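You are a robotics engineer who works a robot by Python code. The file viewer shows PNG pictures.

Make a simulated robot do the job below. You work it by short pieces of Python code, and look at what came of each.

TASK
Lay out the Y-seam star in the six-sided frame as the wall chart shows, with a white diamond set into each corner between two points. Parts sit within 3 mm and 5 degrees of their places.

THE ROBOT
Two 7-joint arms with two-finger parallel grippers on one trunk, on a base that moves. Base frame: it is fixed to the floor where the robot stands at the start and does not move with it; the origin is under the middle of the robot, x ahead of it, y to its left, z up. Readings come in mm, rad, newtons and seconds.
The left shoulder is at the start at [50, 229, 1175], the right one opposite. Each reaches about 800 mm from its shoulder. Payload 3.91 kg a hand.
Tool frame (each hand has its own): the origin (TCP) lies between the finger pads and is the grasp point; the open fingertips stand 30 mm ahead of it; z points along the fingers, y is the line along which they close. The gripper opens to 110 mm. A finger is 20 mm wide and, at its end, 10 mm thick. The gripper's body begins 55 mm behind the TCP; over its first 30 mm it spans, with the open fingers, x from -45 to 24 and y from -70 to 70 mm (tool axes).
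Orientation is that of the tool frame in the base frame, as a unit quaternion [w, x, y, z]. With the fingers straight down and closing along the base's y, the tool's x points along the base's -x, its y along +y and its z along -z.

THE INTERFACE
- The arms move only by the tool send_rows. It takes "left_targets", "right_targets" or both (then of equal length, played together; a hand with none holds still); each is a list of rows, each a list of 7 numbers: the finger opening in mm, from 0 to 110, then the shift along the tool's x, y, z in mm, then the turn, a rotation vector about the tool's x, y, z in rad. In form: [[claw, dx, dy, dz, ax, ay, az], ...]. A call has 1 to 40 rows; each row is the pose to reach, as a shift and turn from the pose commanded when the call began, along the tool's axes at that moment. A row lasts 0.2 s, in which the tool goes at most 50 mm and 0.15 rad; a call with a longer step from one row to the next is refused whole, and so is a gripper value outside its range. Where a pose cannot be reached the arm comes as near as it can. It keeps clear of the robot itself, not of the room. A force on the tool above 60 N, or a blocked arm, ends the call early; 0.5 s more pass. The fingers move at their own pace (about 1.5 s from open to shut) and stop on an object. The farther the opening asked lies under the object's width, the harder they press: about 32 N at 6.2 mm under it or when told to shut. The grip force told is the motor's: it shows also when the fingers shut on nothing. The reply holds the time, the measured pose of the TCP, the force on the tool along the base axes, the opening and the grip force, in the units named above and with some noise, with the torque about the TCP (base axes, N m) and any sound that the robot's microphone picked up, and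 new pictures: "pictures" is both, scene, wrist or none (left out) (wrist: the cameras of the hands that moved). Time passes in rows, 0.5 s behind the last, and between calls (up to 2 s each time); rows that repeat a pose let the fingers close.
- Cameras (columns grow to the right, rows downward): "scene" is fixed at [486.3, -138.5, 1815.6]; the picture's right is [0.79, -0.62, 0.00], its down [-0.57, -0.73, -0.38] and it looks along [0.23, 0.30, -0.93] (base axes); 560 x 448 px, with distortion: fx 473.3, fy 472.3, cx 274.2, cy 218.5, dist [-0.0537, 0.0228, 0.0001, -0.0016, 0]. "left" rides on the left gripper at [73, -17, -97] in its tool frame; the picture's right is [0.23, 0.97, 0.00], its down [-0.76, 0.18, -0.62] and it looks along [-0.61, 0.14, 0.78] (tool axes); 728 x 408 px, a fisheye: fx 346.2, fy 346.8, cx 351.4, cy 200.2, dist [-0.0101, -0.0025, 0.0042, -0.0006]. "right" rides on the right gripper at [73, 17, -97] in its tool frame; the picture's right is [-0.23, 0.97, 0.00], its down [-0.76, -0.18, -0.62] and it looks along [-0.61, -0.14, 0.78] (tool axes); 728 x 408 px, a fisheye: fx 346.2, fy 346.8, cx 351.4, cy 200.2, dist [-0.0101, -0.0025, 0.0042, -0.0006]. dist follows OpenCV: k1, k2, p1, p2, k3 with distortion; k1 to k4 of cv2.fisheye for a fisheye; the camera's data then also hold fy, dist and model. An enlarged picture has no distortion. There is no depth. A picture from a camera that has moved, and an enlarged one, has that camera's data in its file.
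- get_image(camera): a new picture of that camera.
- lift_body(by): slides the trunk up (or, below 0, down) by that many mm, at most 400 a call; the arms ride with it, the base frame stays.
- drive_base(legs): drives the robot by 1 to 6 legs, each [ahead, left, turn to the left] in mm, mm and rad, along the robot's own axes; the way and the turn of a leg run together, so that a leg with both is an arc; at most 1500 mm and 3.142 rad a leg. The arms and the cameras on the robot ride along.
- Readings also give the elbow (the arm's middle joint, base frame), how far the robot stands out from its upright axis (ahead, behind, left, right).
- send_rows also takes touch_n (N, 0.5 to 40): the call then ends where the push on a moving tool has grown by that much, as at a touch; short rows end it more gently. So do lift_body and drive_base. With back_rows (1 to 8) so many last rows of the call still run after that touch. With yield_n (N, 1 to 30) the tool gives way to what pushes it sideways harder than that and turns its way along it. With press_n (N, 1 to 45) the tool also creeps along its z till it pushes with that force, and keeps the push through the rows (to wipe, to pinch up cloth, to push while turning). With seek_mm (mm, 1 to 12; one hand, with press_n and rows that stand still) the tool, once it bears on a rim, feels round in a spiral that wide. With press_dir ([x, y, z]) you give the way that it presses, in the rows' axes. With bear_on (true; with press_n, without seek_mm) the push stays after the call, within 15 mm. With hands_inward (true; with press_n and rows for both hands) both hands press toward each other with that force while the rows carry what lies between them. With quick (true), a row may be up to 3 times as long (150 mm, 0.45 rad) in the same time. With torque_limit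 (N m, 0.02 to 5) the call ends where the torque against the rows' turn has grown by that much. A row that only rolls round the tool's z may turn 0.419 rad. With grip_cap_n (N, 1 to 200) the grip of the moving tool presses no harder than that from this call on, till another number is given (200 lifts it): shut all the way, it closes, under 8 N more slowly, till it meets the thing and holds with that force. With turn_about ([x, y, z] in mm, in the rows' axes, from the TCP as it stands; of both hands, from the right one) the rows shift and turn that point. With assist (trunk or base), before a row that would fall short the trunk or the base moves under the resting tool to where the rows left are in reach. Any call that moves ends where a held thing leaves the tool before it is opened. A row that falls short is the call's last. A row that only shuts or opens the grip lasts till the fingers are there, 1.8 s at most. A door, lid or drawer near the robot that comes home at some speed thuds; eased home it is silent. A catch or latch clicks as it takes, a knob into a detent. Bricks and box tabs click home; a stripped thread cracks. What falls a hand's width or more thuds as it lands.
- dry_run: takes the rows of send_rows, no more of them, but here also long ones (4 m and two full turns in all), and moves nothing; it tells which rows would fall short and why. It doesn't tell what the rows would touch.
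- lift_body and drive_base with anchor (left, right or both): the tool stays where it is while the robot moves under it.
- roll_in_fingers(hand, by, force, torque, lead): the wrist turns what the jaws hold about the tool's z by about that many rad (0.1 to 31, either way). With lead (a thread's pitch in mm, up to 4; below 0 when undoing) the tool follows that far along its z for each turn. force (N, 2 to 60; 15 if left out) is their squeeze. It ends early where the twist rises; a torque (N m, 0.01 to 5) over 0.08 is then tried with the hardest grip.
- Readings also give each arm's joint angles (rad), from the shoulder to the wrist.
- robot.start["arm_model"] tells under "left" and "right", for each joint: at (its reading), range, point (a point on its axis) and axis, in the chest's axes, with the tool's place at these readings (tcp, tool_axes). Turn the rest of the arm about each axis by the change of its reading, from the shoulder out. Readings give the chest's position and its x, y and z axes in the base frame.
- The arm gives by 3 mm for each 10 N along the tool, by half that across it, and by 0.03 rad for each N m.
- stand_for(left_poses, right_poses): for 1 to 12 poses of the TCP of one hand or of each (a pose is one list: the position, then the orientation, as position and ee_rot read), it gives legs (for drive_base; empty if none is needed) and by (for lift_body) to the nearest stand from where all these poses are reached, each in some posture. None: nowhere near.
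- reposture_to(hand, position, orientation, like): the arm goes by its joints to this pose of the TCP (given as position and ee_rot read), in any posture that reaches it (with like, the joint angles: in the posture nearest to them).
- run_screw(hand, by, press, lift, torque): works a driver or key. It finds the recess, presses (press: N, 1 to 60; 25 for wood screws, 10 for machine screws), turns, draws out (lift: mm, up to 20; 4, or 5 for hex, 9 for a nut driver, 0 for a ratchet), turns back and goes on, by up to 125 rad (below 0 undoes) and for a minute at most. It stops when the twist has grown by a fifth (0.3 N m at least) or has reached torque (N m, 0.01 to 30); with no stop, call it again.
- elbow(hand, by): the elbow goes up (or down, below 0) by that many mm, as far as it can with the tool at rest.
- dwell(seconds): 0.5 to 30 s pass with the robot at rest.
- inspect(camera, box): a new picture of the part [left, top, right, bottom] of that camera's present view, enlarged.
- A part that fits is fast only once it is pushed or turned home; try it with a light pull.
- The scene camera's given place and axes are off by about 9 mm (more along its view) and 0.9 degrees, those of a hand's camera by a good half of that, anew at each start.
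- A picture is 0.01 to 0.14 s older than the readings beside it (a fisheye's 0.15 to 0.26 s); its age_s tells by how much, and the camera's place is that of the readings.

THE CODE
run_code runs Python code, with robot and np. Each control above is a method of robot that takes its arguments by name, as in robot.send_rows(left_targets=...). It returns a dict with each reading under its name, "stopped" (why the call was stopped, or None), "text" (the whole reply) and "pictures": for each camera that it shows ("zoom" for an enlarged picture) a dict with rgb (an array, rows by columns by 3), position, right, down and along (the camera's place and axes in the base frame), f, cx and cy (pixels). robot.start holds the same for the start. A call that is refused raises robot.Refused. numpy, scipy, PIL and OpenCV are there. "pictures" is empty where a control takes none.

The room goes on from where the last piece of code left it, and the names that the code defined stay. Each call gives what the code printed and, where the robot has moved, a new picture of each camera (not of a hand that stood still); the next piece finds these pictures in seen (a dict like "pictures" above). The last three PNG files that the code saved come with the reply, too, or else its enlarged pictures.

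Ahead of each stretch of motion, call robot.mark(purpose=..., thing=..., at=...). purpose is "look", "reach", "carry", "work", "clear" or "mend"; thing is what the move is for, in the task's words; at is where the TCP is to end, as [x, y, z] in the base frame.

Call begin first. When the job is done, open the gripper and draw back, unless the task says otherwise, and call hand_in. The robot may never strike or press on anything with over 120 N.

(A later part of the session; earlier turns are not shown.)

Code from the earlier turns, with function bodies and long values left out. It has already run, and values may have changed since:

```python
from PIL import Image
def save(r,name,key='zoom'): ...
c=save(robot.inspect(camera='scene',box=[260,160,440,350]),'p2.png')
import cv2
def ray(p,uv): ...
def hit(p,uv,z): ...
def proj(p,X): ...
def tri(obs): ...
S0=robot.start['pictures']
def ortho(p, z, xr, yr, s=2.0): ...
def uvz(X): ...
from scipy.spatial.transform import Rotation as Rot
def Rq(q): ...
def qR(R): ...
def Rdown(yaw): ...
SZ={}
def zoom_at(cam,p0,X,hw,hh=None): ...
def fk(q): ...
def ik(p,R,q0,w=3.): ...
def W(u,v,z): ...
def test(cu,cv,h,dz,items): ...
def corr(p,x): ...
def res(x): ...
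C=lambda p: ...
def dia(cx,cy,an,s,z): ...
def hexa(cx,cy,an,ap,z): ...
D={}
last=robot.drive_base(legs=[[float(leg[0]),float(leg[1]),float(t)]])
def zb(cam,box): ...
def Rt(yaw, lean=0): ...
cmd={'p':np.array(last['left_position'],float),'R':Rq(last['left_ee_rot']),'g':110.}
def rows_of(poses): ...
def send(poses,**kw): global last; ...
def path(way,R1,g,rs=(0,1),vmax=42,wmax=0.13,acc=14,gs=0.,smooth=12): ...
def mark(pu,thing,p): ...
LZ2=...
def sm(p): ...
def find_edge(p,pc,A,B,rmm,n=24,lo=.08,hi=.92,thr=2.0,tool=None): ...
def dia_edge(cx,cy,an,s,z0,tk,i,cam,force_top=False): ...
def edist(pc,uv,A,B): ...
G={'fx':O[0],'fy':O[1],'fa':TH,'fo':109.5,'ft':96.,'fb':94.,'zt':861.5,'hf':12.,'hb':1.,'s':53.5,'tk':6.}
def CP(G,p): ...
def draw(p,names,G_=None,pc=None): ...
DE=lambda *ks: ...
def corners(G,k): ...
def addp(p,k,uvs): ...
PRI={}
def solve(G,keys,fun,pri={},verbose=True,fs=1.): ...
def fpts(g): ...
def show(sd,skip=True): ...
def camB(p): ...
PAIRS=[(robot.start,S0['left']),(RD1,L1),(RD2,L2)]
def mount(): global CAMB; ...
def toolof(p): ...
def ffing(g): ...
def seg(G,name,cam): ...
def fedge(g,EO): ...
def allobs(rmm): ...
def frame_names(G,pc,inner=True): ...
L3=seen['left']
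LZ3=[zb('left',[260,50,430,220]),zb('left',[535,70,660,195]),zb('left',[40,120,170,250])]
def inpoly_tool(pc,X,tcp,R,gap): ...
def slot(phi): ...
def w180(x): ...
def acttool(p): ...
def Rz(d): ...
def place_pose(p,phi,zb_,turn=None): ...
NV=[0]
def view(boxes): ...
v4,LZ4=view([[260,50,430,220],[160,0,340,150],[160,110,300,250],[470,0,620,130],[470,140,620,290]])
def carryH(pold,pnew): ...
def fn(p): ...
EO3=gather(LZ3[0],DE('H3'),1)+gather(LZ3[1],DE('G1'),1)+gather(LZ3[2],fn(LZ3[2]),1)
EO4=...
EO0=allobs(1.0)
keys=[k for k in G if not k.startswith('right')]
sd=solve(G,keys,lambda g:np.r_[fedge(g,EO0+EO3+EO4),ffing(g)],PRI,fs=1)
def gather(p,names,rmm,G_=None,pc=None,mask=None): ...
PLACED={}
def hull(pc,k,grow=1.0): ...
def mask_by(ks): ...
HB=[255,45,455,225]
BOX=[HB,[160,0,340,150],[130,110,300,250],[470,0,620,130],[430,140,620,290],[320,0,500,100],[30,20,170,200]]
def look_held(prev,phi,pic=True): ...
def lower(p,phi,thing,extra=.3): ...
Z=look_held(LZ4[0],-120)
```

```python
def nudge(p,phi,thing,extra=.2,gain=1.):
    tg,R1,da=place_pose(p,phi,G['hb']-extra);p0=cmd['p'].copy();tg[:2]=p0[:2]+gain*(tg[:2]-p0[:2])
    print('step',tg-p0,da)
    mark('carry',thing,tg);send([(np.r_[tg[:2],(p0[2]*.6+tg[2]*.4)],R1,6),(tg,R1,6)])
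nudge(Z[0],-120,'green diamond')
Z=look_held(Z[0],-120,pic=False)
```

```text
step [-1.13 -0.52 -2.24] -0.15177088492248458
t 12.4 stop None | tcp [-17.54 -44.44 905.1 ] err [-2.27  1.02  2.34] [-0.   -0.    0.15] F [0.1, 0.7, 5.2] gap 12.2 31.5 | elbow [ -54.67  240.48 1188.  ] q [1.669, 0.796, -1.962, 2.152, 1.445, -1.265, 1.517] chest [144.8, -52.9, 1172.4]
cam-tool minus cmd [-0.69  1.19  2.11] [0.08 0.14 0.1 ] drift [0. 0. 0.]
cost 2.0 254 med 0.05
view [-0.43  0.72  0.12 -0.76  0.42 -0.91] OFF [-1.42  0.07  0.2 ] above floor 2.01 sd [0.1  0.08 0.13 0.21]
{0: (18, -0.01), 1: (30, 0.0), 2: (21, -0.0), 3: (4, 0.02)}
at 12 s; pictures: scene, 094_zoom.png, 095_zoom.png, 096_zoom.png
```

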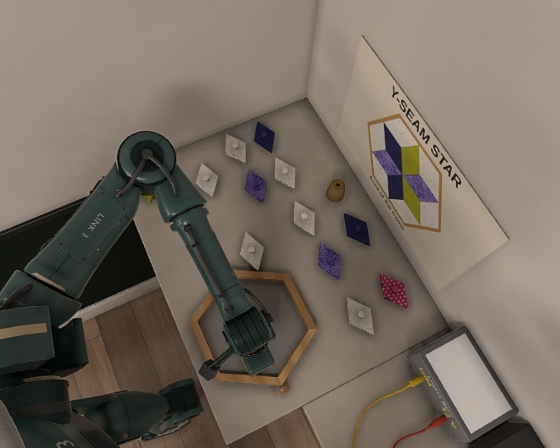

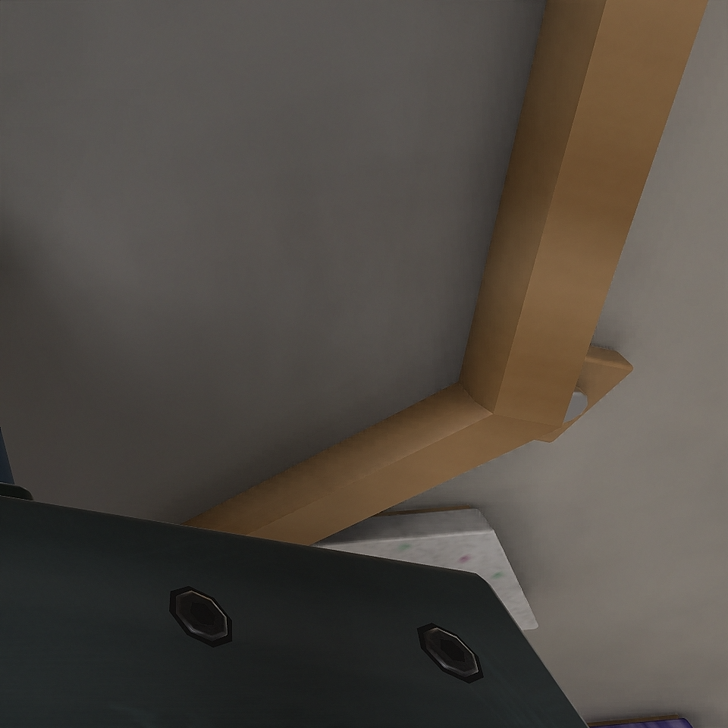

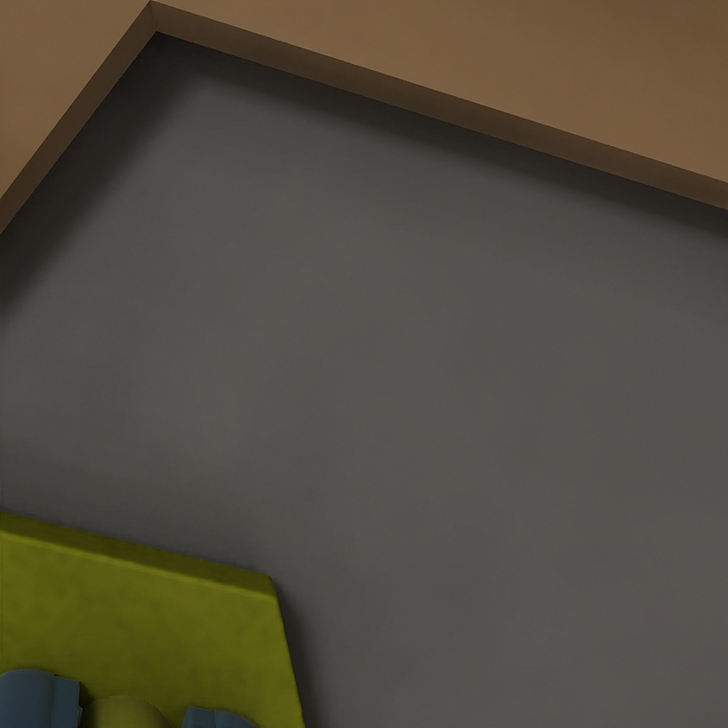

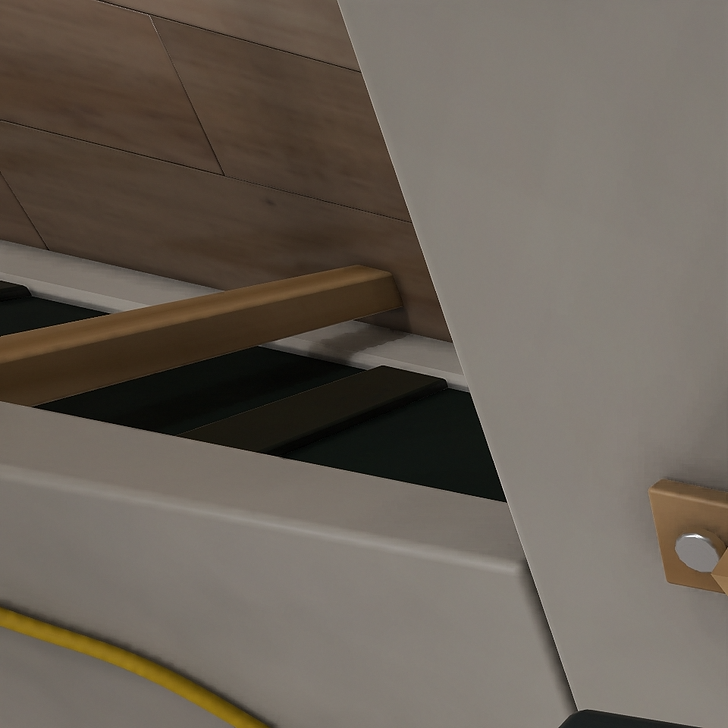

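```python
Zc=Z
for k in 'xya': G['H5'+k]=G['H'+k]
EO5=[(p,(('H5',nm[1]) if nm[0]=='H' else nm),uv) for p,nm,uv in Z[0]['EO']]
for p in Z[1:6]: EO5+=gather(p,[('ft',i) for i in range(6)]+[('fc',2),('fc',3)],.6,mask=mask_by(['H']))
# per-picture diamond size, as a check
for nm_,EOx in [(k,[e for e in EO0 if e[0] is SZ[k]]) for k in D]+[('B'+k,[e for e in EO0 if e[0].get('view')=='vB' and e[1][0]==k]) for k in('G1','G2','W1','W6')]+[('C'+k,[e for e in EO0 if e[0].get('view')=='vC' and e[1][0]==k]) for k in('G1','G2')]:
    k=EOx[0][1][0];g=dict(G);solve(g,[k+'x',k+'y',k+'a','s'],lambda g:fedge(g,EOx),verbose=False);print(nm_,round(g['s'],2),end='; ')
print()
def fedge2(g,EO):
    out=[];cc={};g=dict(g);g['H5z']=g['hb'];s0=g['s']
    for p,nm,uv in EO:
        if id(p) not in cc: cc[id(p)]=CP(g,p)
        pc=cc[id(p)];g['s']=s0+(g['bS'] if p['cam']=='scene' else g['bB'] if p['view'] in('vA','vB') else 0)
        A,B=seg(g,nm,pc['position']);sg=0.12+0.7*np.linalg.norm((A+B)/2-pc['position'])/pc['f']
        out.append(edist(pc,uv,A,B)/p.setdefault('_sg',{}).setdefault(nm,sg)*2)
    return np.concatenate(out)
G['bS']=G['bB']=0.
keys=[k for k in G if not k.startswith(('right','v2_'))]
sd=solve(G,keys,lambda g:np.r_[fedge2(g,EO0+EO3+EO4+EO5),ffing(g)],PRI,fs=1);show(sd);G['H5z']=G['hb']
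print(slot(-120))
for p,nm,uv in EO3+EO5+[e for e in EO0 if e[0].get('view')=='vC']:
    pc=CP(G,p);print(p['view'],nm,round(float(np.median(edist(pc,uv,*seg(G,nm,pc['position'])))),2),end='; ')
Image.fromarray(np.hstack([np.clip(Z[0]['rgb']*1.5,0,255).astype(np.uint8),np.clip(zb('left',[240,40,320,120])['rgb']*1.8,0,255).astype(np.uint8)])).save('z1.png')
```

```text
G1 53.75; G2 53.77; W1 53.7; W2 53.7; N1 53.98; W3 53.77; P1 53.3; W4 53.72; W5 53.33; N2 53.87; P2 53.71; W6 53.71; K 53.85; BG1 53.71; BG2 53.87; BW1 53.18; BW6 53.53; CG1 53.76; CG2 53.85; 
cost 420.0 3932 med 0.19
{'fx': (571.7, 0.59), 'fy': (5.79, 0.33), 'fa': (-12.05, 0.08), 'fo': (111.93, 0.14), 'ft': (97.69, 0.12), 'fb': (95.7, 0.12), 'zt': (860.51, 0.89), 'hf': (13.57, 0.06), 'hb': (4.52, 0.06), 's': (54.01, 0.08), 'tk': (7.62, 0.05), 'G1x': (571.04, 0.68), 'G1y': (410.31, 0.46), 'G1a': (70.89, 0.09), 'G2x': (574.41, 0.6), 'G2y': (274.92, 0.35), 'G2a': (44.26, 0.09), 'scene0': (5.66, 0.86), 'scene1': (-0.82, 0.77), 'scene2': (-17.55, 1.28), 'scene3': (11.42, 0.67), 'scene4': (13.73, 0.79), 'scene5': (-7.32, 1.3), 'left0': (-0.73, 0.21), 'left1': (2.55, 0.24), 'left2': (-3.31, 0.91), 'left3': (-3.95, 0.77), 'left4': (8.33, 1.05), 'left5': (-6.88, 1.21), 'vA0': (-0.58, 0.41), 'vA1': (0.33, 0.42), 'vA2': (0.44, 0.39), 'vA3': (0.88, 0.96), 'vA4': (0.15, 0.94), 'vA5': (0.97, 0.72), 'vB0': (0.78, 0.29), 'vB1': (-0.45, 0.31), 'vB2': (-0.63, 0.32), 'vB3': (-0.62, 0.78), 'vB4': (0.78, 0.73), 'vB5': (-0.87, 0.68), 'vC0': (0.12, 0.32), 'vC1': (0.31, 0.31), 'vC2': (-0.91, 0.27), 'vC3': (1.29, 0.86), 'vC4': (-2.53, 0.73), 'vC5': (1.57, 0.68), 'fw': (9.61, 0.17), 'fp': (0.74, 0.26), 'hc': (10.57, 0.17), 'vD0': (-0.43, 0.32), 'vD1': (-0.26, 0.31), 'vD2': (0.85, 0.31), 'vD3': (-0.43, 1.23), 'vD4': (1.21, 0.95), 'vD5':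 (-0.43, 0.9), 'Hx': (540.55, 0.6), 'Hy': (-30.07, 0.35), 'Ha': (47.6, 0.12), 'Hz': (17.76, 0.19), 'v1_0': (0.02, 0.32), 'v1_1': (-0.57, 0.31), 'v1_2': (0.33, 0.3), 'v1_3': (-0.45, 0.85), 'v1_4': (1.2, 0.78), 'v1_5': (-1.65, 0.7), 'H3x': (573.85, 0.6), 'H3y': (273.59, 0.35), 'H3a': (44.07, 0.12), 'v3_0': (-0.18, 0.31), 'v3_1': (0.27, 0.31), 'v3_2': (0.02, 0.3), 'v3_3': (-1.29, 0.85), 'v3_4': (-0.19, 0.77), 'v3_5': (-1.06, 0.71), 'H5x': (539.17, 0.59), 'H5y': (-29.44, 0.35), 'H5a': (48.68, 0.12), 'bS': (-0.19, 0.04), 'bB': (-0.16, 0.04)}
(array([539.92, -29.44]), np.float64(-132.0458796581638))
vD ('H3', 0) -0.03; vD ('H3', 1) 0.01; vD ('H3', 2) -0.03; vD ('G1', 0) 0.01; vD ('G1', 1) 0.01; vD ('G1', 2) 0.0; vD ('G1', 3) 0.01; vD ('fo', 1) -0.0; v3_ ('H5', 0) -0.1; v3_ ('H5', 1) -0.02; v3_ ('H5', 2) -0.13; v3_ ('H5', 3) -0.51; v3_ ('fo', 3) -0.01; v3_ ('fo', 3) 0.01; v3_ ('fo', 4) 0.02; v3_ ('fb', 4) 0.01; v3_ ('fo', 1) -0.0; v3_ ('fb', 1) 0.02; v3_ ('fo', 2) -0.01; v3_ ('fo', 0) 0.01; v3_ ('fb', 0) -0.02; v3_ ('fo', 1) -0.01; v3_ ('fb', 1) 0.03; v3_ ('ft', 3) -0.01; v3_ ('fc', 3) -0.01; v3_ ('ft', 3) 0.02; v3_ ('ft', 4) 0.03; v3_ ('fc', 3) 0.03; v3_ ('ft', 1) 0.0; v3_ ('ft', 2) -0.01; v3_ ('fc', 2) 0.01; v3_ ('ft', 0) -0.02; v3_ ('ft', 1) -0.0; v3_ ('ft', 2) 0.0; v3_ ('ft', 3) 0.0; v3_ ('fc', 2) 0.01; v3_ ('fc', 3) 0.02; vC ('G2', 0) 0.01; vC ('G2', 1) 0.04; vC ('G2', 2) 0.02; vC ('G2', 3) 0.01; vC ('G1', 0) 0.01; vC ('G1', 1) 0.03; vC ('G1', 2) 0.02; vC ('G1', 3) 0.08; vC ('fc', 0) -0.01; vC ('fo', 1) 0.01; vC ('W5', 0) 0.01; vC ('W5', 1) -0.01; vC ('fo', 1) 0.07; vC ('fc', 2) -0.09; vC ('fb', 3) 0.3; vC ('fc', 0) 0.03; vC ('fo', 4) -0.15; vC ('fb', 4) 0.62;
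at 12 s; pictures: z1.png
```

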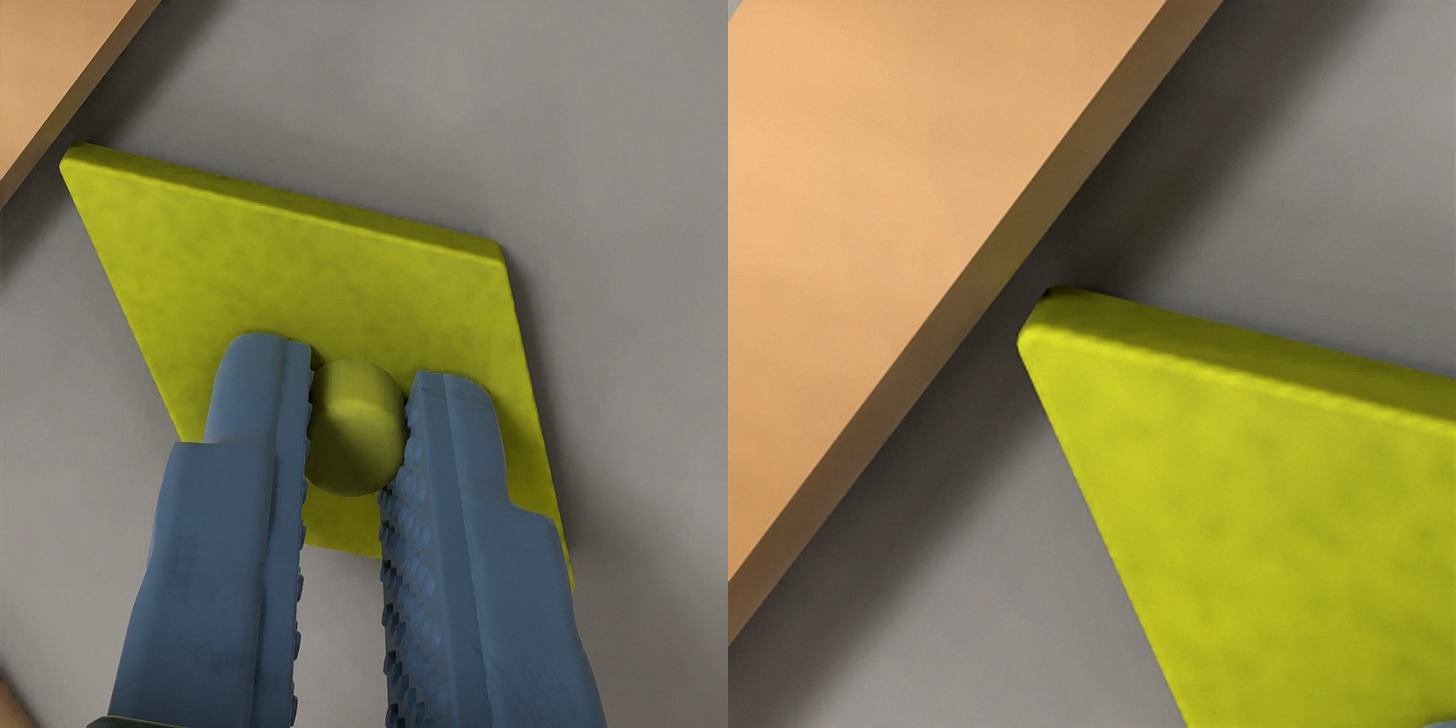

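```python
G['H5z']=G['hb']+2
keys=[k for k in G if not k.startswith(('right','v2_','bS','bB'))]
sd=solve(G,keys,lambda g:np.r_[2*fedge(g,EO0+EO3+EO4+EO5),ffing(g)],PRI,fs=1)
print({k:round(G[k],2) for k in ('fx','fy','fa','fo','ft','fb','zt','hf','hb','hc','s','tk','H5z')})
CH=G['H5z']-G['hb']
for k in 'xyaz': G['H'+k]=G['H5'+k]
tg,R1,da=place_pose(Z[0],-120,G['Hz']+1.7);print(tg-cmd['p'],da)
mark('carry','green diamond',tg);send([(tg,R1,6)])
Z=look_held(Z[0],-120)
```

```text
cost 387.5 3932 med 0.18
{'fx': np.float64(571.8), 'fy': np.float64(5.69), 'fa': np.float64(-12.02), 'fo': np.float64(111.97), 'ft': np.float64(97.72), 'fb': np.float64(95.74), 'zt': np.float64(860.64), 'hf': np.float64(13.53), 'hb': np.float64(4.45), 'hc': np.float64(10.67), 's': np.float64(53.85), 'tk': np.float64(7.61), 'H5z': np.float64(6.3)}
[ 1.36 -0.02  1.7 ] -0.19493299238865802
t 13.1 stop None | tcp [-14.93 -44.68 905.3 ] err [-1.14  0.24  0.84] [ 0.   -0.    0.23] F [0.4, 0.8, 0.7] gap 12.2 31.8 | elbow [ -54.67  240.48 1188.  ] q [1.669, 0.798, -1.96, 2.149, 1.449, -1.267, 1.51] chest [145.0, -53.0, 1172.3]
cam-tool minus cmd [-1.1   1.48  0.57] [0.09 0.17 0.26] drift [0. 0. 0.]
cost 1.7 257 med 0.05
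view [-0.54  0.21 -0.2  -0.1   0.2  -0.57] OFF [-0.81  0.1   0.16] above floor 1.87 sd [0.1  0.08 0.13 0.21]
{0: (18, -0.01), 1: (30, 0.0), 2: (21, -0.0), 3: (4, 0.02)}
at 13 s; pictures: scene, z1.png
```

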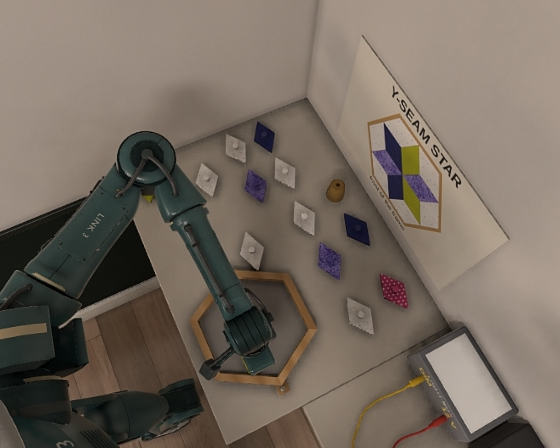

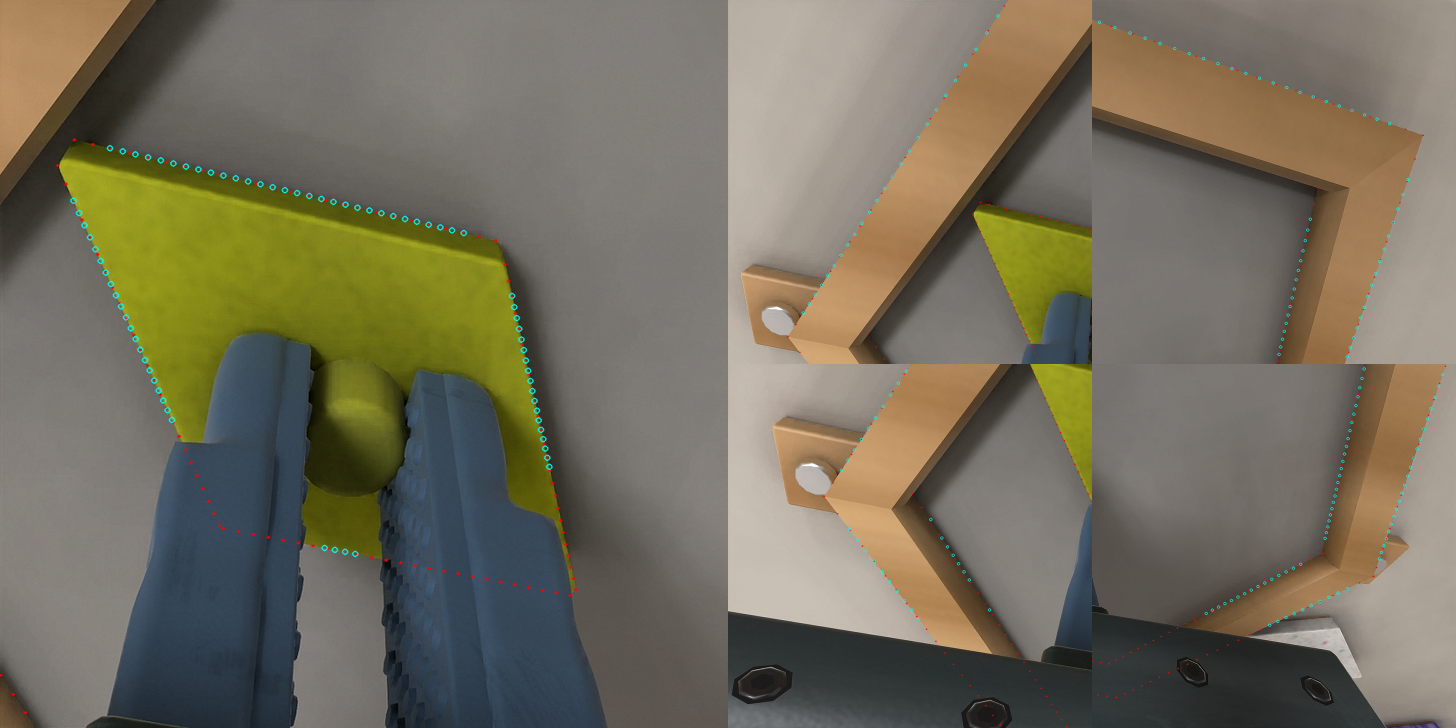

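```python
tg,R1,da=place_pose(Z[0],-120,G['Hz']+.1);print(tg-cmd['p'],da)
mark('carry','green diamond',tg);send([(tg,R1,6)])
Z=look_held(Z[0],-120,pic=False)
SLOT={}
def release(k,phi,thing,g=24,up=24):
    for c_ in 'xya': G[k+c_]=G['H'+c_]
    G[k+'z']=G['hb']+CH;PLACED[k]=phi
    p0,R=cmd['p'].copy(),cmd['R']
    mark('clear',thing,p0+[0,0,up]);send([(p0,R,g),(p0+[0,0,up*.3],R,g),(p0+[0,0,up*.75],R,g),(p0+[0,0,up],R,g)])
def offs(k):
    xy,an=slot(PLACED[k]);return np.array([G[k+'x']-xy[0],G[k+'y']-xy[1],w180(G[k+'a']-an)])
def look_placed(ks):
    v,Z=view(BOX)
    for rmm in (3,1.4,.7):
        EO=[]
        for p in Z: EO+=gather(p,[n for n in fn(p) if n[0]=='fo' or rmm<1],rmm,mask=mask_by(PLACED))
        solve(G,[v+str(j) for j in range(6)],lambda g:fedge(g,EO),PRI,verbose=rmm<1)
    for k in ks:
        for rmm in (1.2,.5):
            EO=[]
            for p in Z[:6]: EO+=gather(p,DE(k),rmm,mask=mask_by(PLACED))
            solve(G,[k+c_ for c_ in 'xya'],lambda g:fedge(g,EO),verbose=False)
        print(k,offs(k))
    Image.fromarray(np.hstack([draw(p,DE(*ks)) for p in Z[:2]])).save('z1.png')
    return Z
xy,an=slot(-120)
if np.hypot(G['Hx']-xy[0],G['Hy']-xy[1])<.6:
    release('G2',-120,'green diamond');Z=look_placed(['G2'])
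```

```text
[ 0.81 -0.11  0.1 ] -0.16386316789970579
t 13.5 stop None | tcp [-15.15 -43.19 905.4 ] err [-1.85  1.84  0.84] [ 0.03  0.23 -0.06] F [-0.8, -0.3, 2.5] gap 12.2 31.6 | elbow [ -55.75  240.24 1187.1 ] q [1.669, 0.799, -1.96, 2.147, 1.447, -1.265, 1.499] chest [144.8, -53.0, 1172.4]
cam-tool minus cmd [-2.12  1.88 -0.45] [ 0.03  0.18 -0.04] drift [0. 0. 0.]
cost 12.3 256 med 0.07
view [-0.81  1.46 -0.23 -1.74  3.87 -6.05] OFF [0.12 0.54 0.07] above floor 1.91 sd [0.1  0.09 0.13 0.21]
{0: (18, -0.0), 1: (30, -0.0), 2: (21, 0.0), 3: (4, 0.01)}
t 14.8 stop None | tcp [-14.81 -43.83 928.2 ] err [-1.65  1.14 -0.36] [ 0.01  0.11 -0.06] F [0.5, 0.1, -0.2] gap 24.5 0.1 | elbow [ -58.22  243.99 1198.2 ] q [1.71, 0.813, -1.923, 2.161, 1.506, -1.309, 1.485] chest [145.0, -53.0, 1172.3]
cam-tool minus cmd [-1.3   2.23  0.97] [-0.02  0.16 -0.09] drift [0. 0. 0.]
cost 32.1 208 med 0.09
G2 [ 0.42  0.12 -0.35]
at 15 s; pictures: scene, left, z1.png
```

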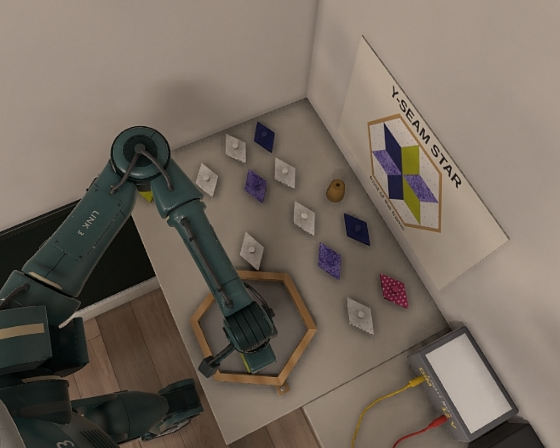

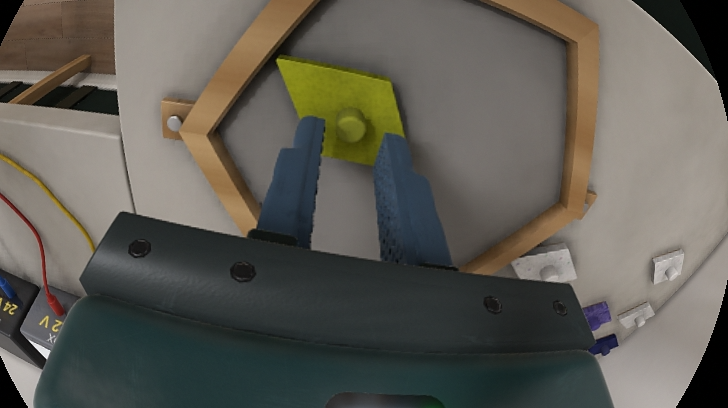

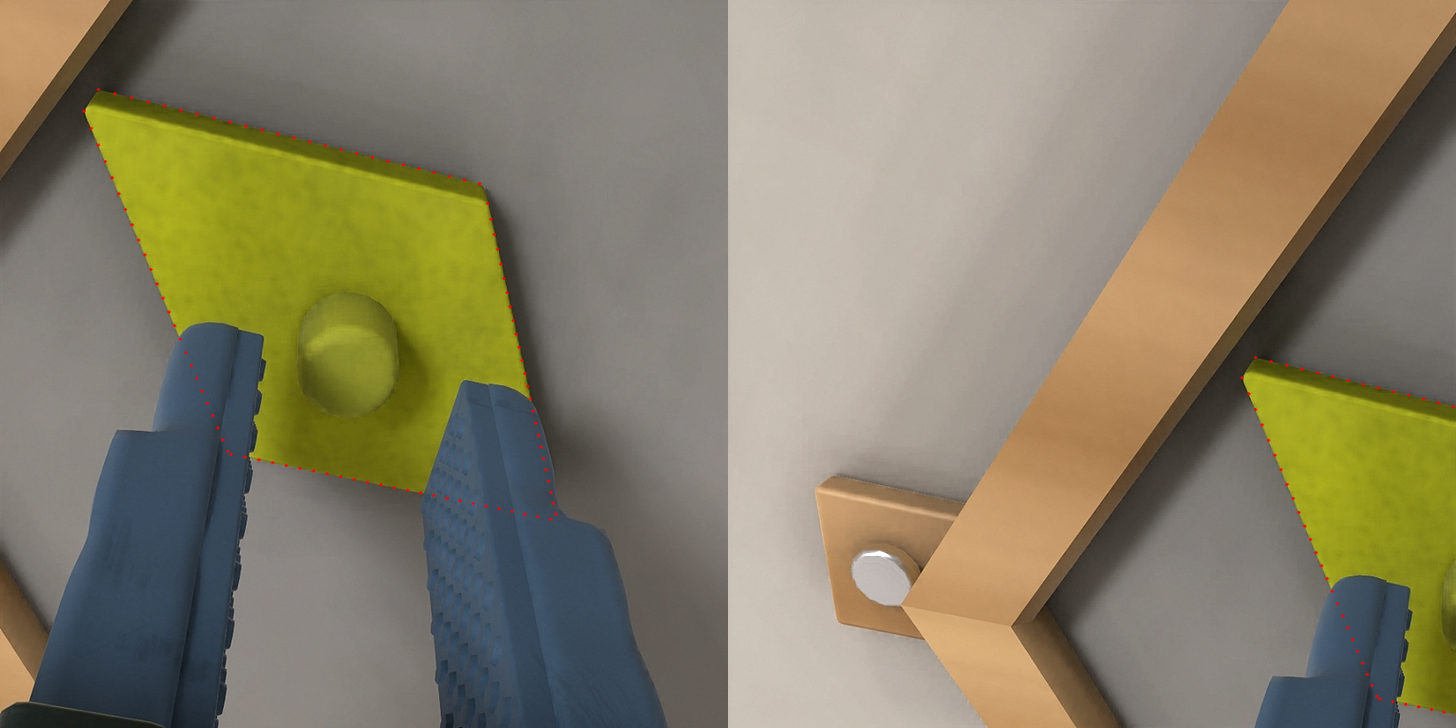

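```python
print([p['age_s'] for p in Z])
Zo=Z
Z=look_placed(['G2']);print([p['age_s'] for p in Z],np.abs(Z[0]['rgb'].astype(int)-Zo[0]['rgb']).mean())
O=np.array([G['fx'],G['fy'],0]);TH=G['fa'];th=np.radians(TH);U=np.array([np.cos(th),np.sin(th),0]); V=np.array([-np.sin(th),np.cos(th),0])
for k in D: print(k,uvz([G[k+'x'],G[k+'y'],0])[0],round(G[k+'a']-TH,1))
print('wall edge',uvz(hit(CP(G,LZ2[1]),[(727,283),(368,727)],G['zt']-2)),uvz(hit(CP(G,SZ['N1']),[(0,197),(497,0)],G['zt']-2)))
print('back edge',uvz(hit(CP(G,S0['scene']),[(307,98),(452,327)],G['zt']-2)))
print('brown thing',uvz(hit(CP(G,c),[(243,78)],G['zt'])))
```

```text
[0.207, 0.207, 0.207, 0.207, 0.207, 0.207, 0.207]
cam-tool minus cmd [-1.3   2.23  0.97] [-0.02  0.16 -0.09] drift [0. 0. 0.]
cost 32.1 206 med 0.1
G2 [ 0.42  0.12 -0.35]
[0.207, 0.207, 0.207, 0.207, 0.207, 0.207, 0.207] 1.9180660799822888
G1 [-85.12 395.22   0.  ] 82.9
G2 [-23.35 -40.9    0.  ] 59.7
W1 [ 46.01 347.     0.  ] 82.9
W2 [140.06 395.39   0.  ] 95.7
N1 [215.19 395.35   0.  ] 85.7
W3 [215.05 285.31   0.  ] 92.0
P1 [140.09 285.51   0.  ] 85.2
W4 [203.01 165.5    0.  ] 90.4
W5 [ 65.46 145.76   0.  ] 81.6
N2 [295.75  91.61   0.  ] 98.3
P2 [205.62  53.8    0.  ] 88.3
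W6 [205.62 -78.15   0.  ] 96.9
K [297.56 -61.89   0.  ] 99.3
wall edge [[-114.84  459.13  858.64]
 [ -18.49  458.78  858.64]] [[122.99 459.52 858.64]
 [343.25 459.13 858.64]]
back edge [[ 363.67  456.18  858.64]
 [ 368.12 -183.29  858.64]]
brown thing [[296.59 191.28 860.64]]
at 15 s; pictures: z1.png
```

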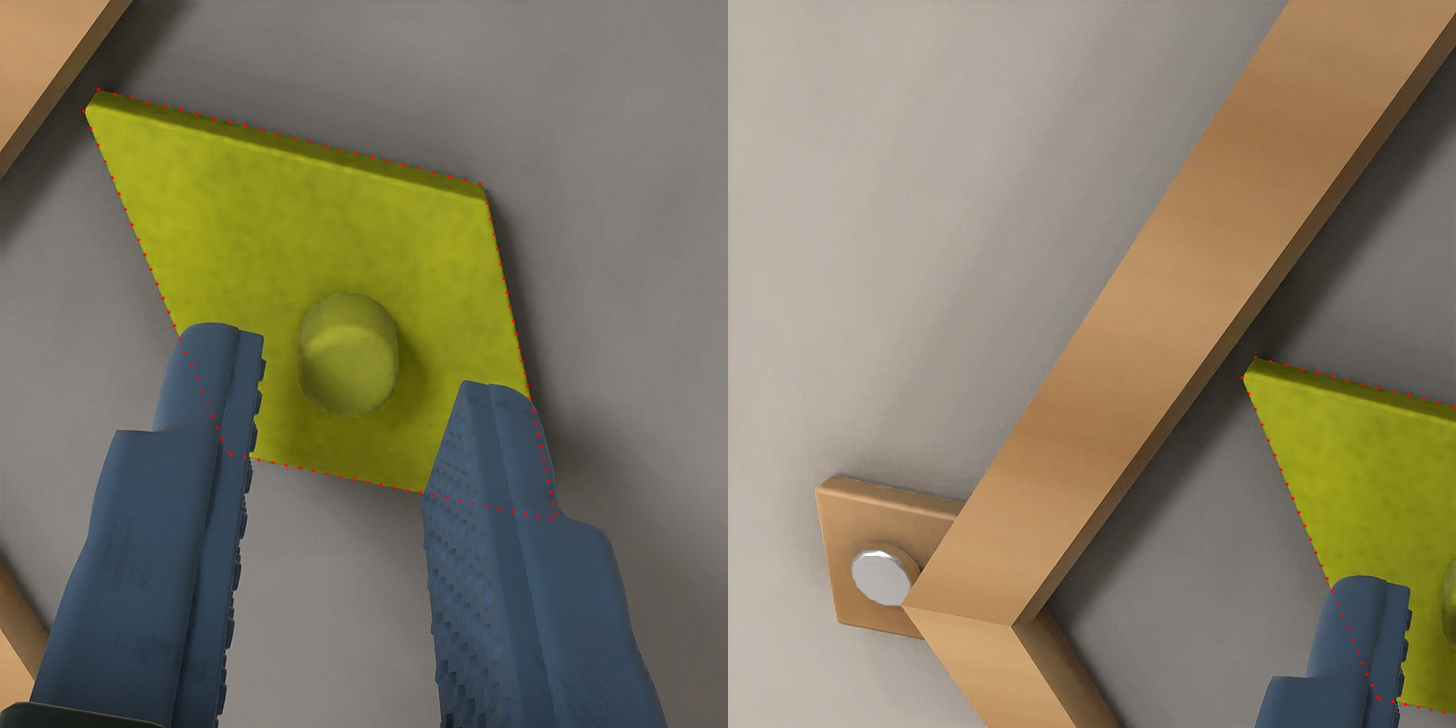

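```python
m_=mount();print(m_.mean(0),m_.std(0))
def view(boxes):
    NV[0]+=1;v='v%d_'%NV[0]
    for j in range(6): G[v+str(j)]=0.;PRI[v+str(j)]=(0,2. if j<3 else 3.5)
    Z=[zb('left',bx) for bx in boxes]
    for p in Z: p['view']=v;p['gap']=last['left_finger_gap']
    if PAIRS[-1][0] is not last: PAIRS.append((last,Z[0]))
    t_,R_=toolof(Z[0]);print('cam-tool minus cmd',t_-cmd['p'],np.degrees(Rot.from_matrix(R_@cmd['R'].T).as_rotvec()))
    return v,Z
cmd['p']=cmd['p']+[-1.5,1.6,.2]
Z=look_placed(['G2']);print([round(G[Z[0]['view']+str(j)],2) for j in range(6)])
def grasp_pose(k,yaw,lean=0):
    R=Rt(yaw,lean);return np.array([G[k+'x'],G[k+'y'],G['zt']+G['tk']+2.5+.12*lean+4])-R@[0,0,26],R
def soft(ps):
    a_,b_=ps[-2],ps[-1];return ps[:-1]+[(a_[0]*.12+b_[0]*.88,b_[1],b_[2]),b_]
gp,gR=grasp_pose('G1',90,10);hv=gp-gR[:,2]*26
ps=soft(path([cmd['p']+[0,0,18]+V*15,hv+[0,0,22]-V*25,hv],gR,30,rs=(0,.9),wmax=.14))
print(len(ps),robot.dry_run(left_targets=rows_of(ps))['text'])
mark('reach','green diamond',gp);send(ps);
```

```text
[ 72.68 -16.03 -97.75] [0.78 0.63 0.98]
cam-tool minus cmd [0.27 0.62 0.83] [-0.04  0.12 -0.08]
cost 4.8 208 med 0.06
G2 [ 0.42  0.07 -0.35]
[np.float64(-0.91), np.float64(-2.35), np.float64(4.96), np.float64(-0.28), np.float64(0.97), np.float64(-0.42)]
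17 every row is in reach
t 18.7 stop None | tcp [-85.34 385.8  928.5 ] err [-0.3  -0.34  1.34] [-0.03  0.21  0.31] F [-0.2, -0.5, -0.3] gap 30.5 0.0 | elbow [-385.29  369.35 1131.2 ] q [1.866, 2.021, -1.941, 1.97, 1.243, -1.553, 1.712] chest [145.1, -52.9, 1172.6]
at 19 s; pictures: scene, left, z1.png
```

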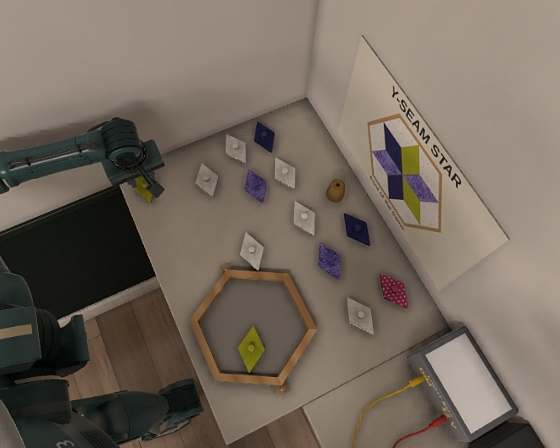

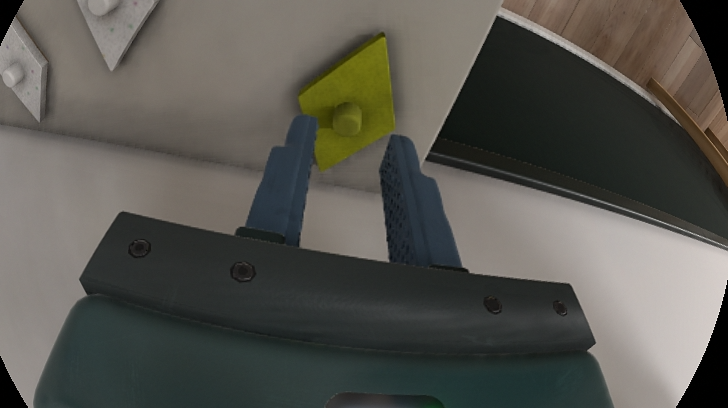

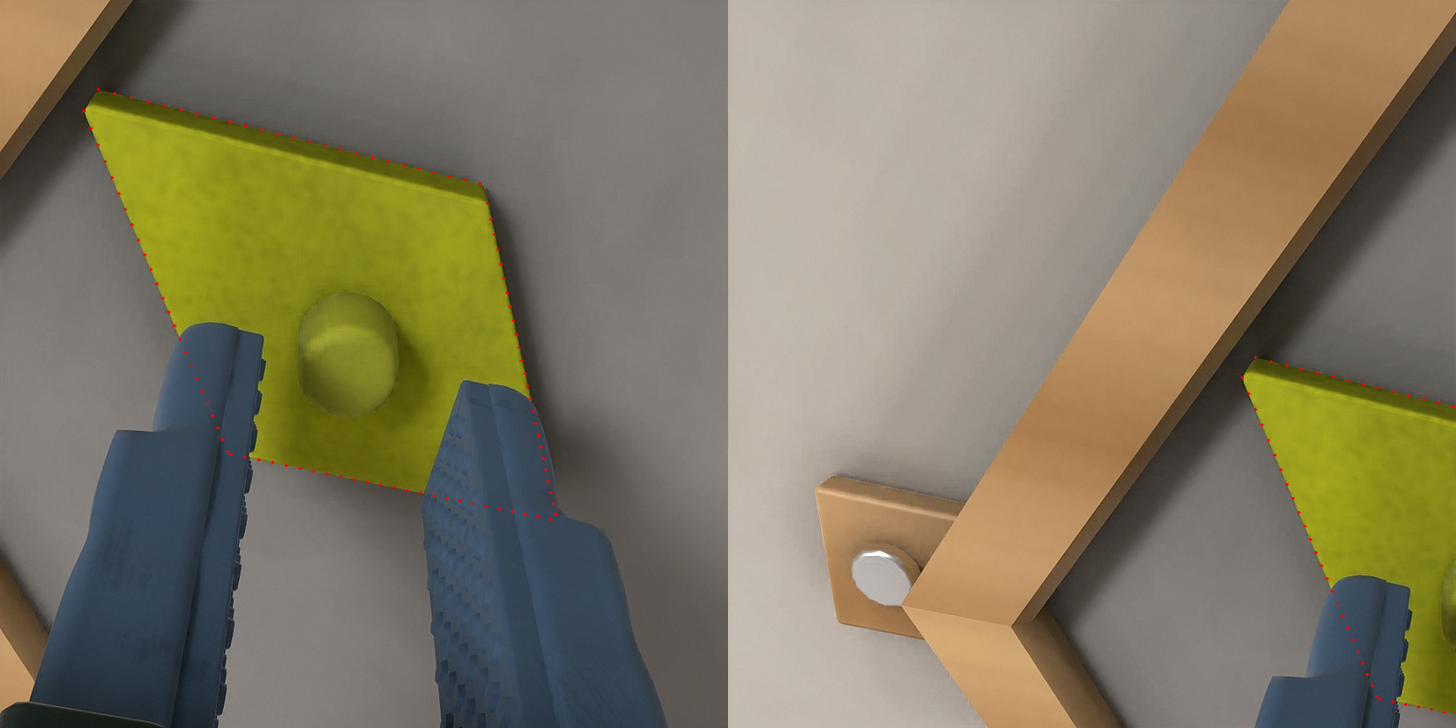

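```python
TABLE=[k for k in D if k!='G2']
def look_table(k,held=False):
    p0=robot.get_image(camera='left')['pictures']['left'];bx=[[250,15,470,225]];ks=[k]
    for o in TABLE:
        if o==k: continue
        X=np.array([[G[o+'x'],G[o+'y'],G['zt']+5]]);c_=proj(p0,X)[0]
        if 45<c_[0]<680 and 5<c_[1]<300 and not inpoly_tool(p0,X,*toolof(p0),30)[0] and np.linalg.norm(X-p0['position'])<330:
            bx.append([int(max(0,c_[0]-60)),int(max(0,c_[1]-60)),int(min(728,c_[0]+60)),int(c_[1]+60)]);ks.append(o)
    v,Z=view(bx);vk=[v+str(j) for j in range(6)]
    if held:
        for c_ in 'xya': G['H'+c_]=G[k+c_]
        G['Hz']=0.;ks[0]='H';vk+=['Hx','Hy','Ha']
    for rmm in (3,1.4,.7):
        EO=[]
        for p,o in zip(Z,ks): EO+=gather(p,DE(o),rmm)
        solve(G,vk,lambda g:fedge(g,EO),PRI,verbose=rmm<1)
    t_,R_=acttool(Z[0]);print(ks,np.array([G[x] for x in vk]),'top centre in tool',R_.T@(np.array([G[ks[0]+'x'],G[ks[0]+'y'],G['zt']+G['tk']])-t_))
    Image.fromarray(draw(Z[0],DE(ks[0]))).save('z2.png');Z[0]['EO']=EO
    return Z
Zh=look_table('G1')
t_,R_=acttool(Zh[0]);bias=t_+R_@[0,0,26]-(cmd['p']+cmd['R']@[0,0,26]);print('bias',bias)
assert np.abs(bias).max()<4
tg=gp-bias
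ps=path([tg],gR,26,acc=8)+[(tg,gR,26),(tg,gR,6)]
mark('reach','green diamond',gp);send(ps)
Zg=look_table('G1',True)
```

```text
cam-tool minus cmd [-0.51 -0.07  1.83] [0.03 0.17 0.21]
cost 0.7 57 med 0.06
['G1'] [ 0.63 -0.65 -0.   -0.18  2.17 -0.9 ] top centre in tool [ 0.8  -1.53 61.03]
bias [-1.5  -0.48  1.34]
t 20.3 stop None | tcp [-84.05 389.85 900.2 ] err [-0.64 -1.54 -0.02] [-0.03  0.21  0.31] F [-0.2, -0.1, 0.5] gap 12.6 18.8 | elbow [-379.73  374.42 1134.  ] q [1.841, 2.0, -2.016, 1.929, 1.222, -1.454, 1.719] chest [145.0, -53.0, 1172.6]
cam-tool minus cmd [-1.17  0.83  0.97] [0.02 0.28 0.18]
cost 1.3 137 med 0.07
['H', 'W1'] [ -0.65  -1.1   -0.19   0.51  -0.65  -1.27 571.87 410.13  70.12] top centre in tool [ 1.38 -0.07 32.47]
at 20 s; pictures: scene, left, z2.png
```

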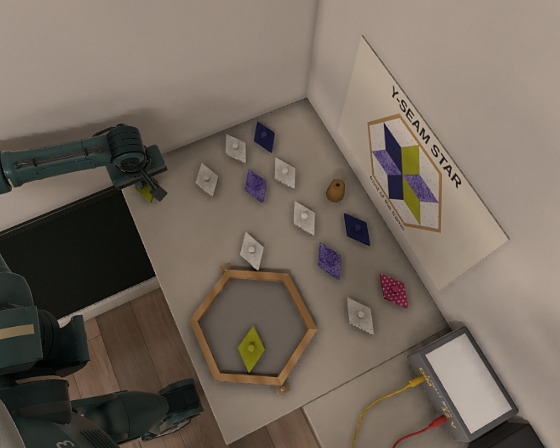

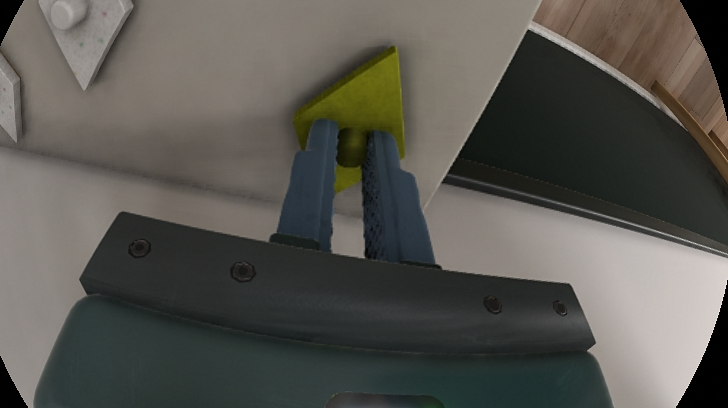

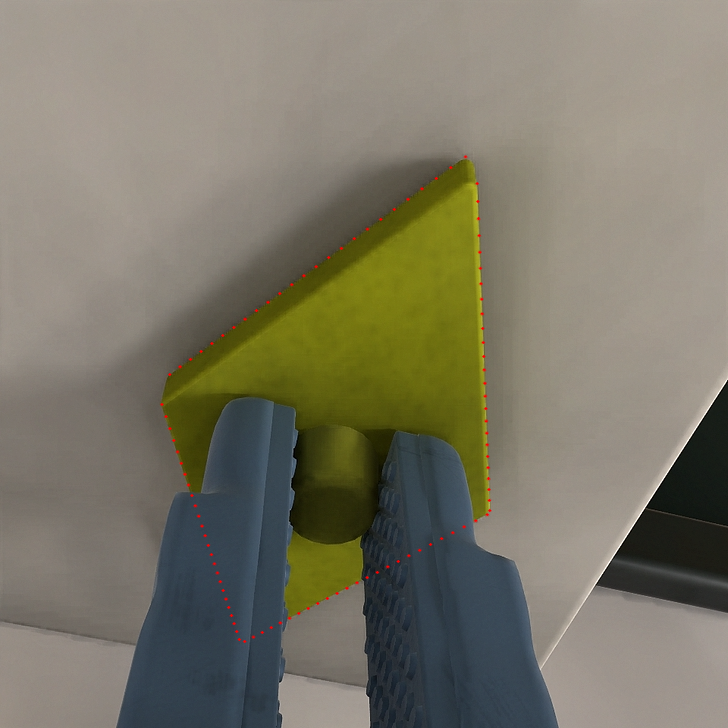

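```python
HB=[250,30,460,230];BOX[0]=HB
def carry(p,phi,thing,turn=None,lift=None,rs=(.1,.9),via=[]):
    tg,R1,da=place_pose(p,phi,19.5,turn)
    up=cmd['p']+(np.array([0,0,50.]) if lift is None else lift)
    ps=soft(path([up,*via,tg+[0,0,32],tg],R1,6,rs=rs,wmax=.14))
    d=robot.dry_run(left_targets=rows_of(ps))['text'];print(len(ps),'turn',round(da,1),d);assert d.startswith('every')
    mark('carry',thing,tg-[0,0,13.2]);send(ps)
    return look_held(p,phi)
Z=carry(Zg[0],0,'green diamond',lift=np.array([0,0,50.])-V*10,rs=(.14,.92))
```

```text
18 turn -82.1 every row is in reach
t 24.2 stop None | tcp [ 45.66  -0.8  919.7 ] err [ 1.92 -0.73 -0.02] [0.11 0.01 0.27] F [0.4, -0.3, 0.1] gap 12.3 32.4 | elbow [ -79.8   266.64 1194.7 ] q [1.712, 0.895, -1.957, 2.063, 1.339, -1.274, 1.508] chest [145.9, -53.8, 1170.4]
cam-tool minus cmd [ 2.24 -1.02  2.18] [0.06 0.04 0.27]
cost 4.2 328 med 0.07
view [-0.61 -0.28  0.37  0.57  1.52  0.48] OFF [ 2.66 -1.4   0.19] above floor 16.69 sd [0.18 0.12 0.13 0.25]
{0: (5, 0.06), 1: (30, -0.01), 2: (30, 0.0), 3: (5, -0.05)}
at 24 s; pictures: scene, left, z1.png
```

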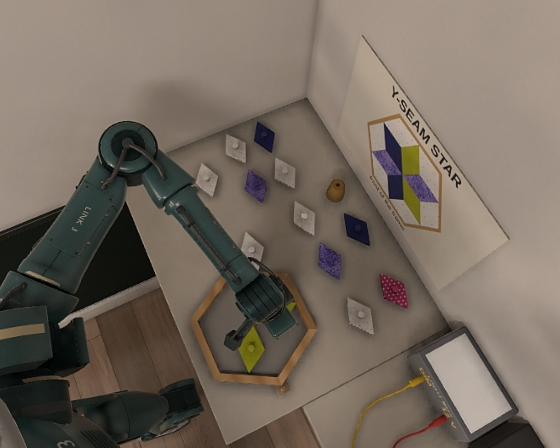

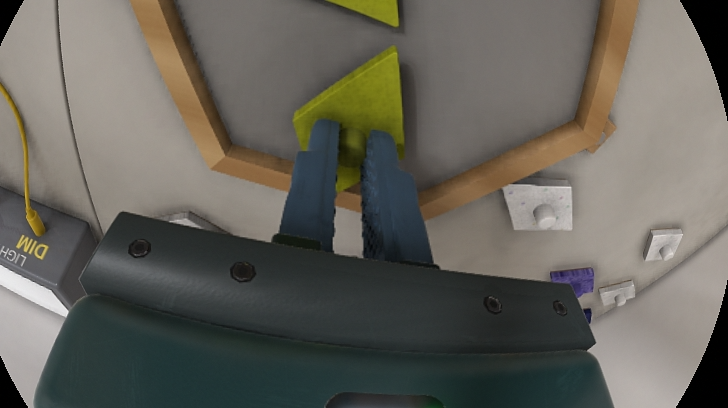

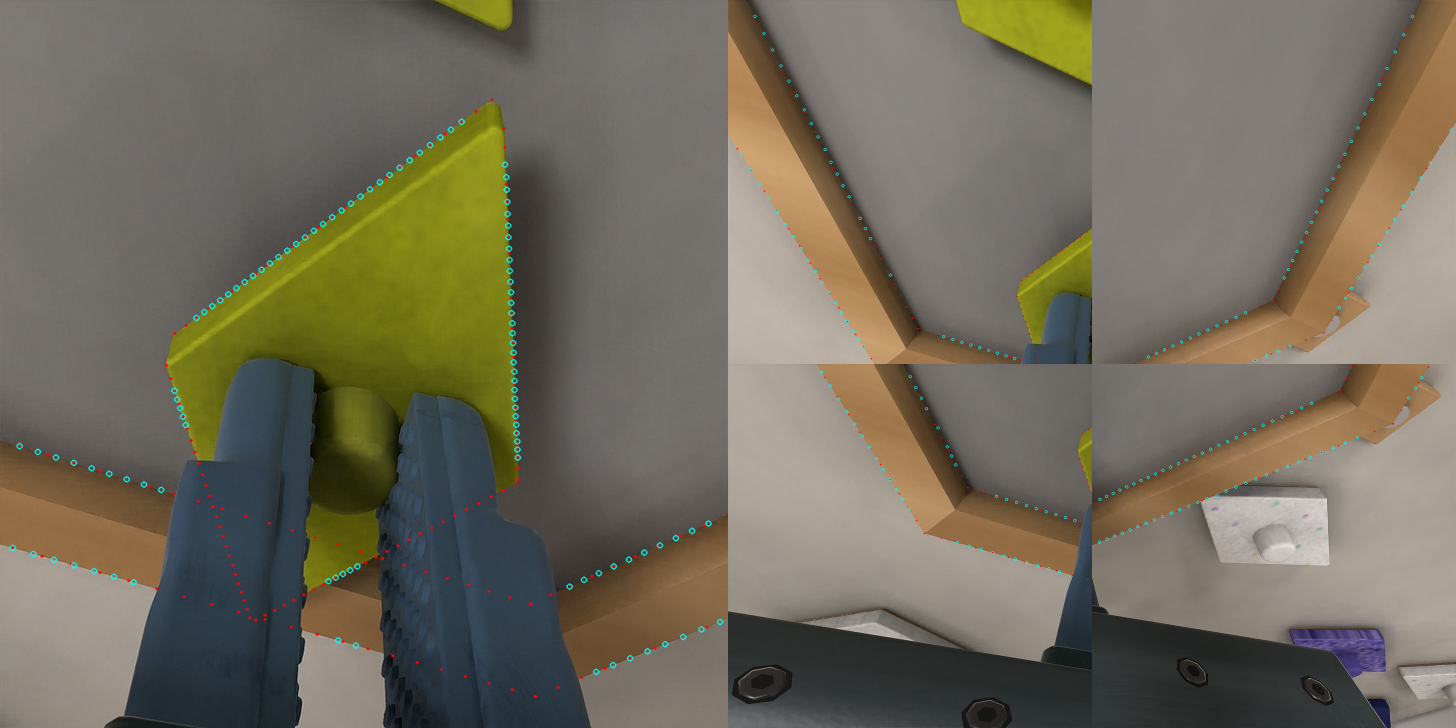

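```python
def lower(p,phi,thing,above=.1):
    tg,R1,da=place_pose(p,phi,G['hb']+CH+above);p0=cmd['p'].copy();dz=p0[2]-tg[2];print('step',tg-p0,round(da,2))
    ps=[(np.r_[p0[:2]+l*(tg[:2]-p0[:2]),p0[2]-dz*f],R1,6) for l,f in ((.8,.08),(1,.25),(1,.5),(1,.76),(1,.94),(1,1))]
    mark('carry',thing,tg);send(ps,touch_n=10)
    return look_held(p,phi)
Z=lower(Z[0],0,'green diamond')
```

```text
step [ -2.65   1.42 -14.75] -0.19
t 25.8 stop None | tcp [ 40.31   0.82 906.8 ] err [-0.33  0.56  1.83] [ 0.16 -0.   -0.11] F [-0.2, 0.1, -0.3] gap 12.2 32.1 | elbow [ -78.12  267.4  1189.2 ] q [1.684, 0.892, -1.984, 2.066, 1.293, -1.239, 1.522] chest [144.5, -53.8, 1174.8]
cam-tool minus cmd [ 0.29 -0.07  1.45] [ 0.13  0.04 -0.01]
cost 3.8 307 med 0.07
view [-0.63  2.11  1.71 -0.1   1.17 -0.17] OFF [ 0.7   1.3  -0.28] above floor 2.15 sd [0.18 0.11 0.13 0.23]
{0: (5, 0.07), 1: (30, -0.01), 2: (30, 0.01), 3: (6, -0.05)}
at 26 s; pictures: scene, left, z1.png
```

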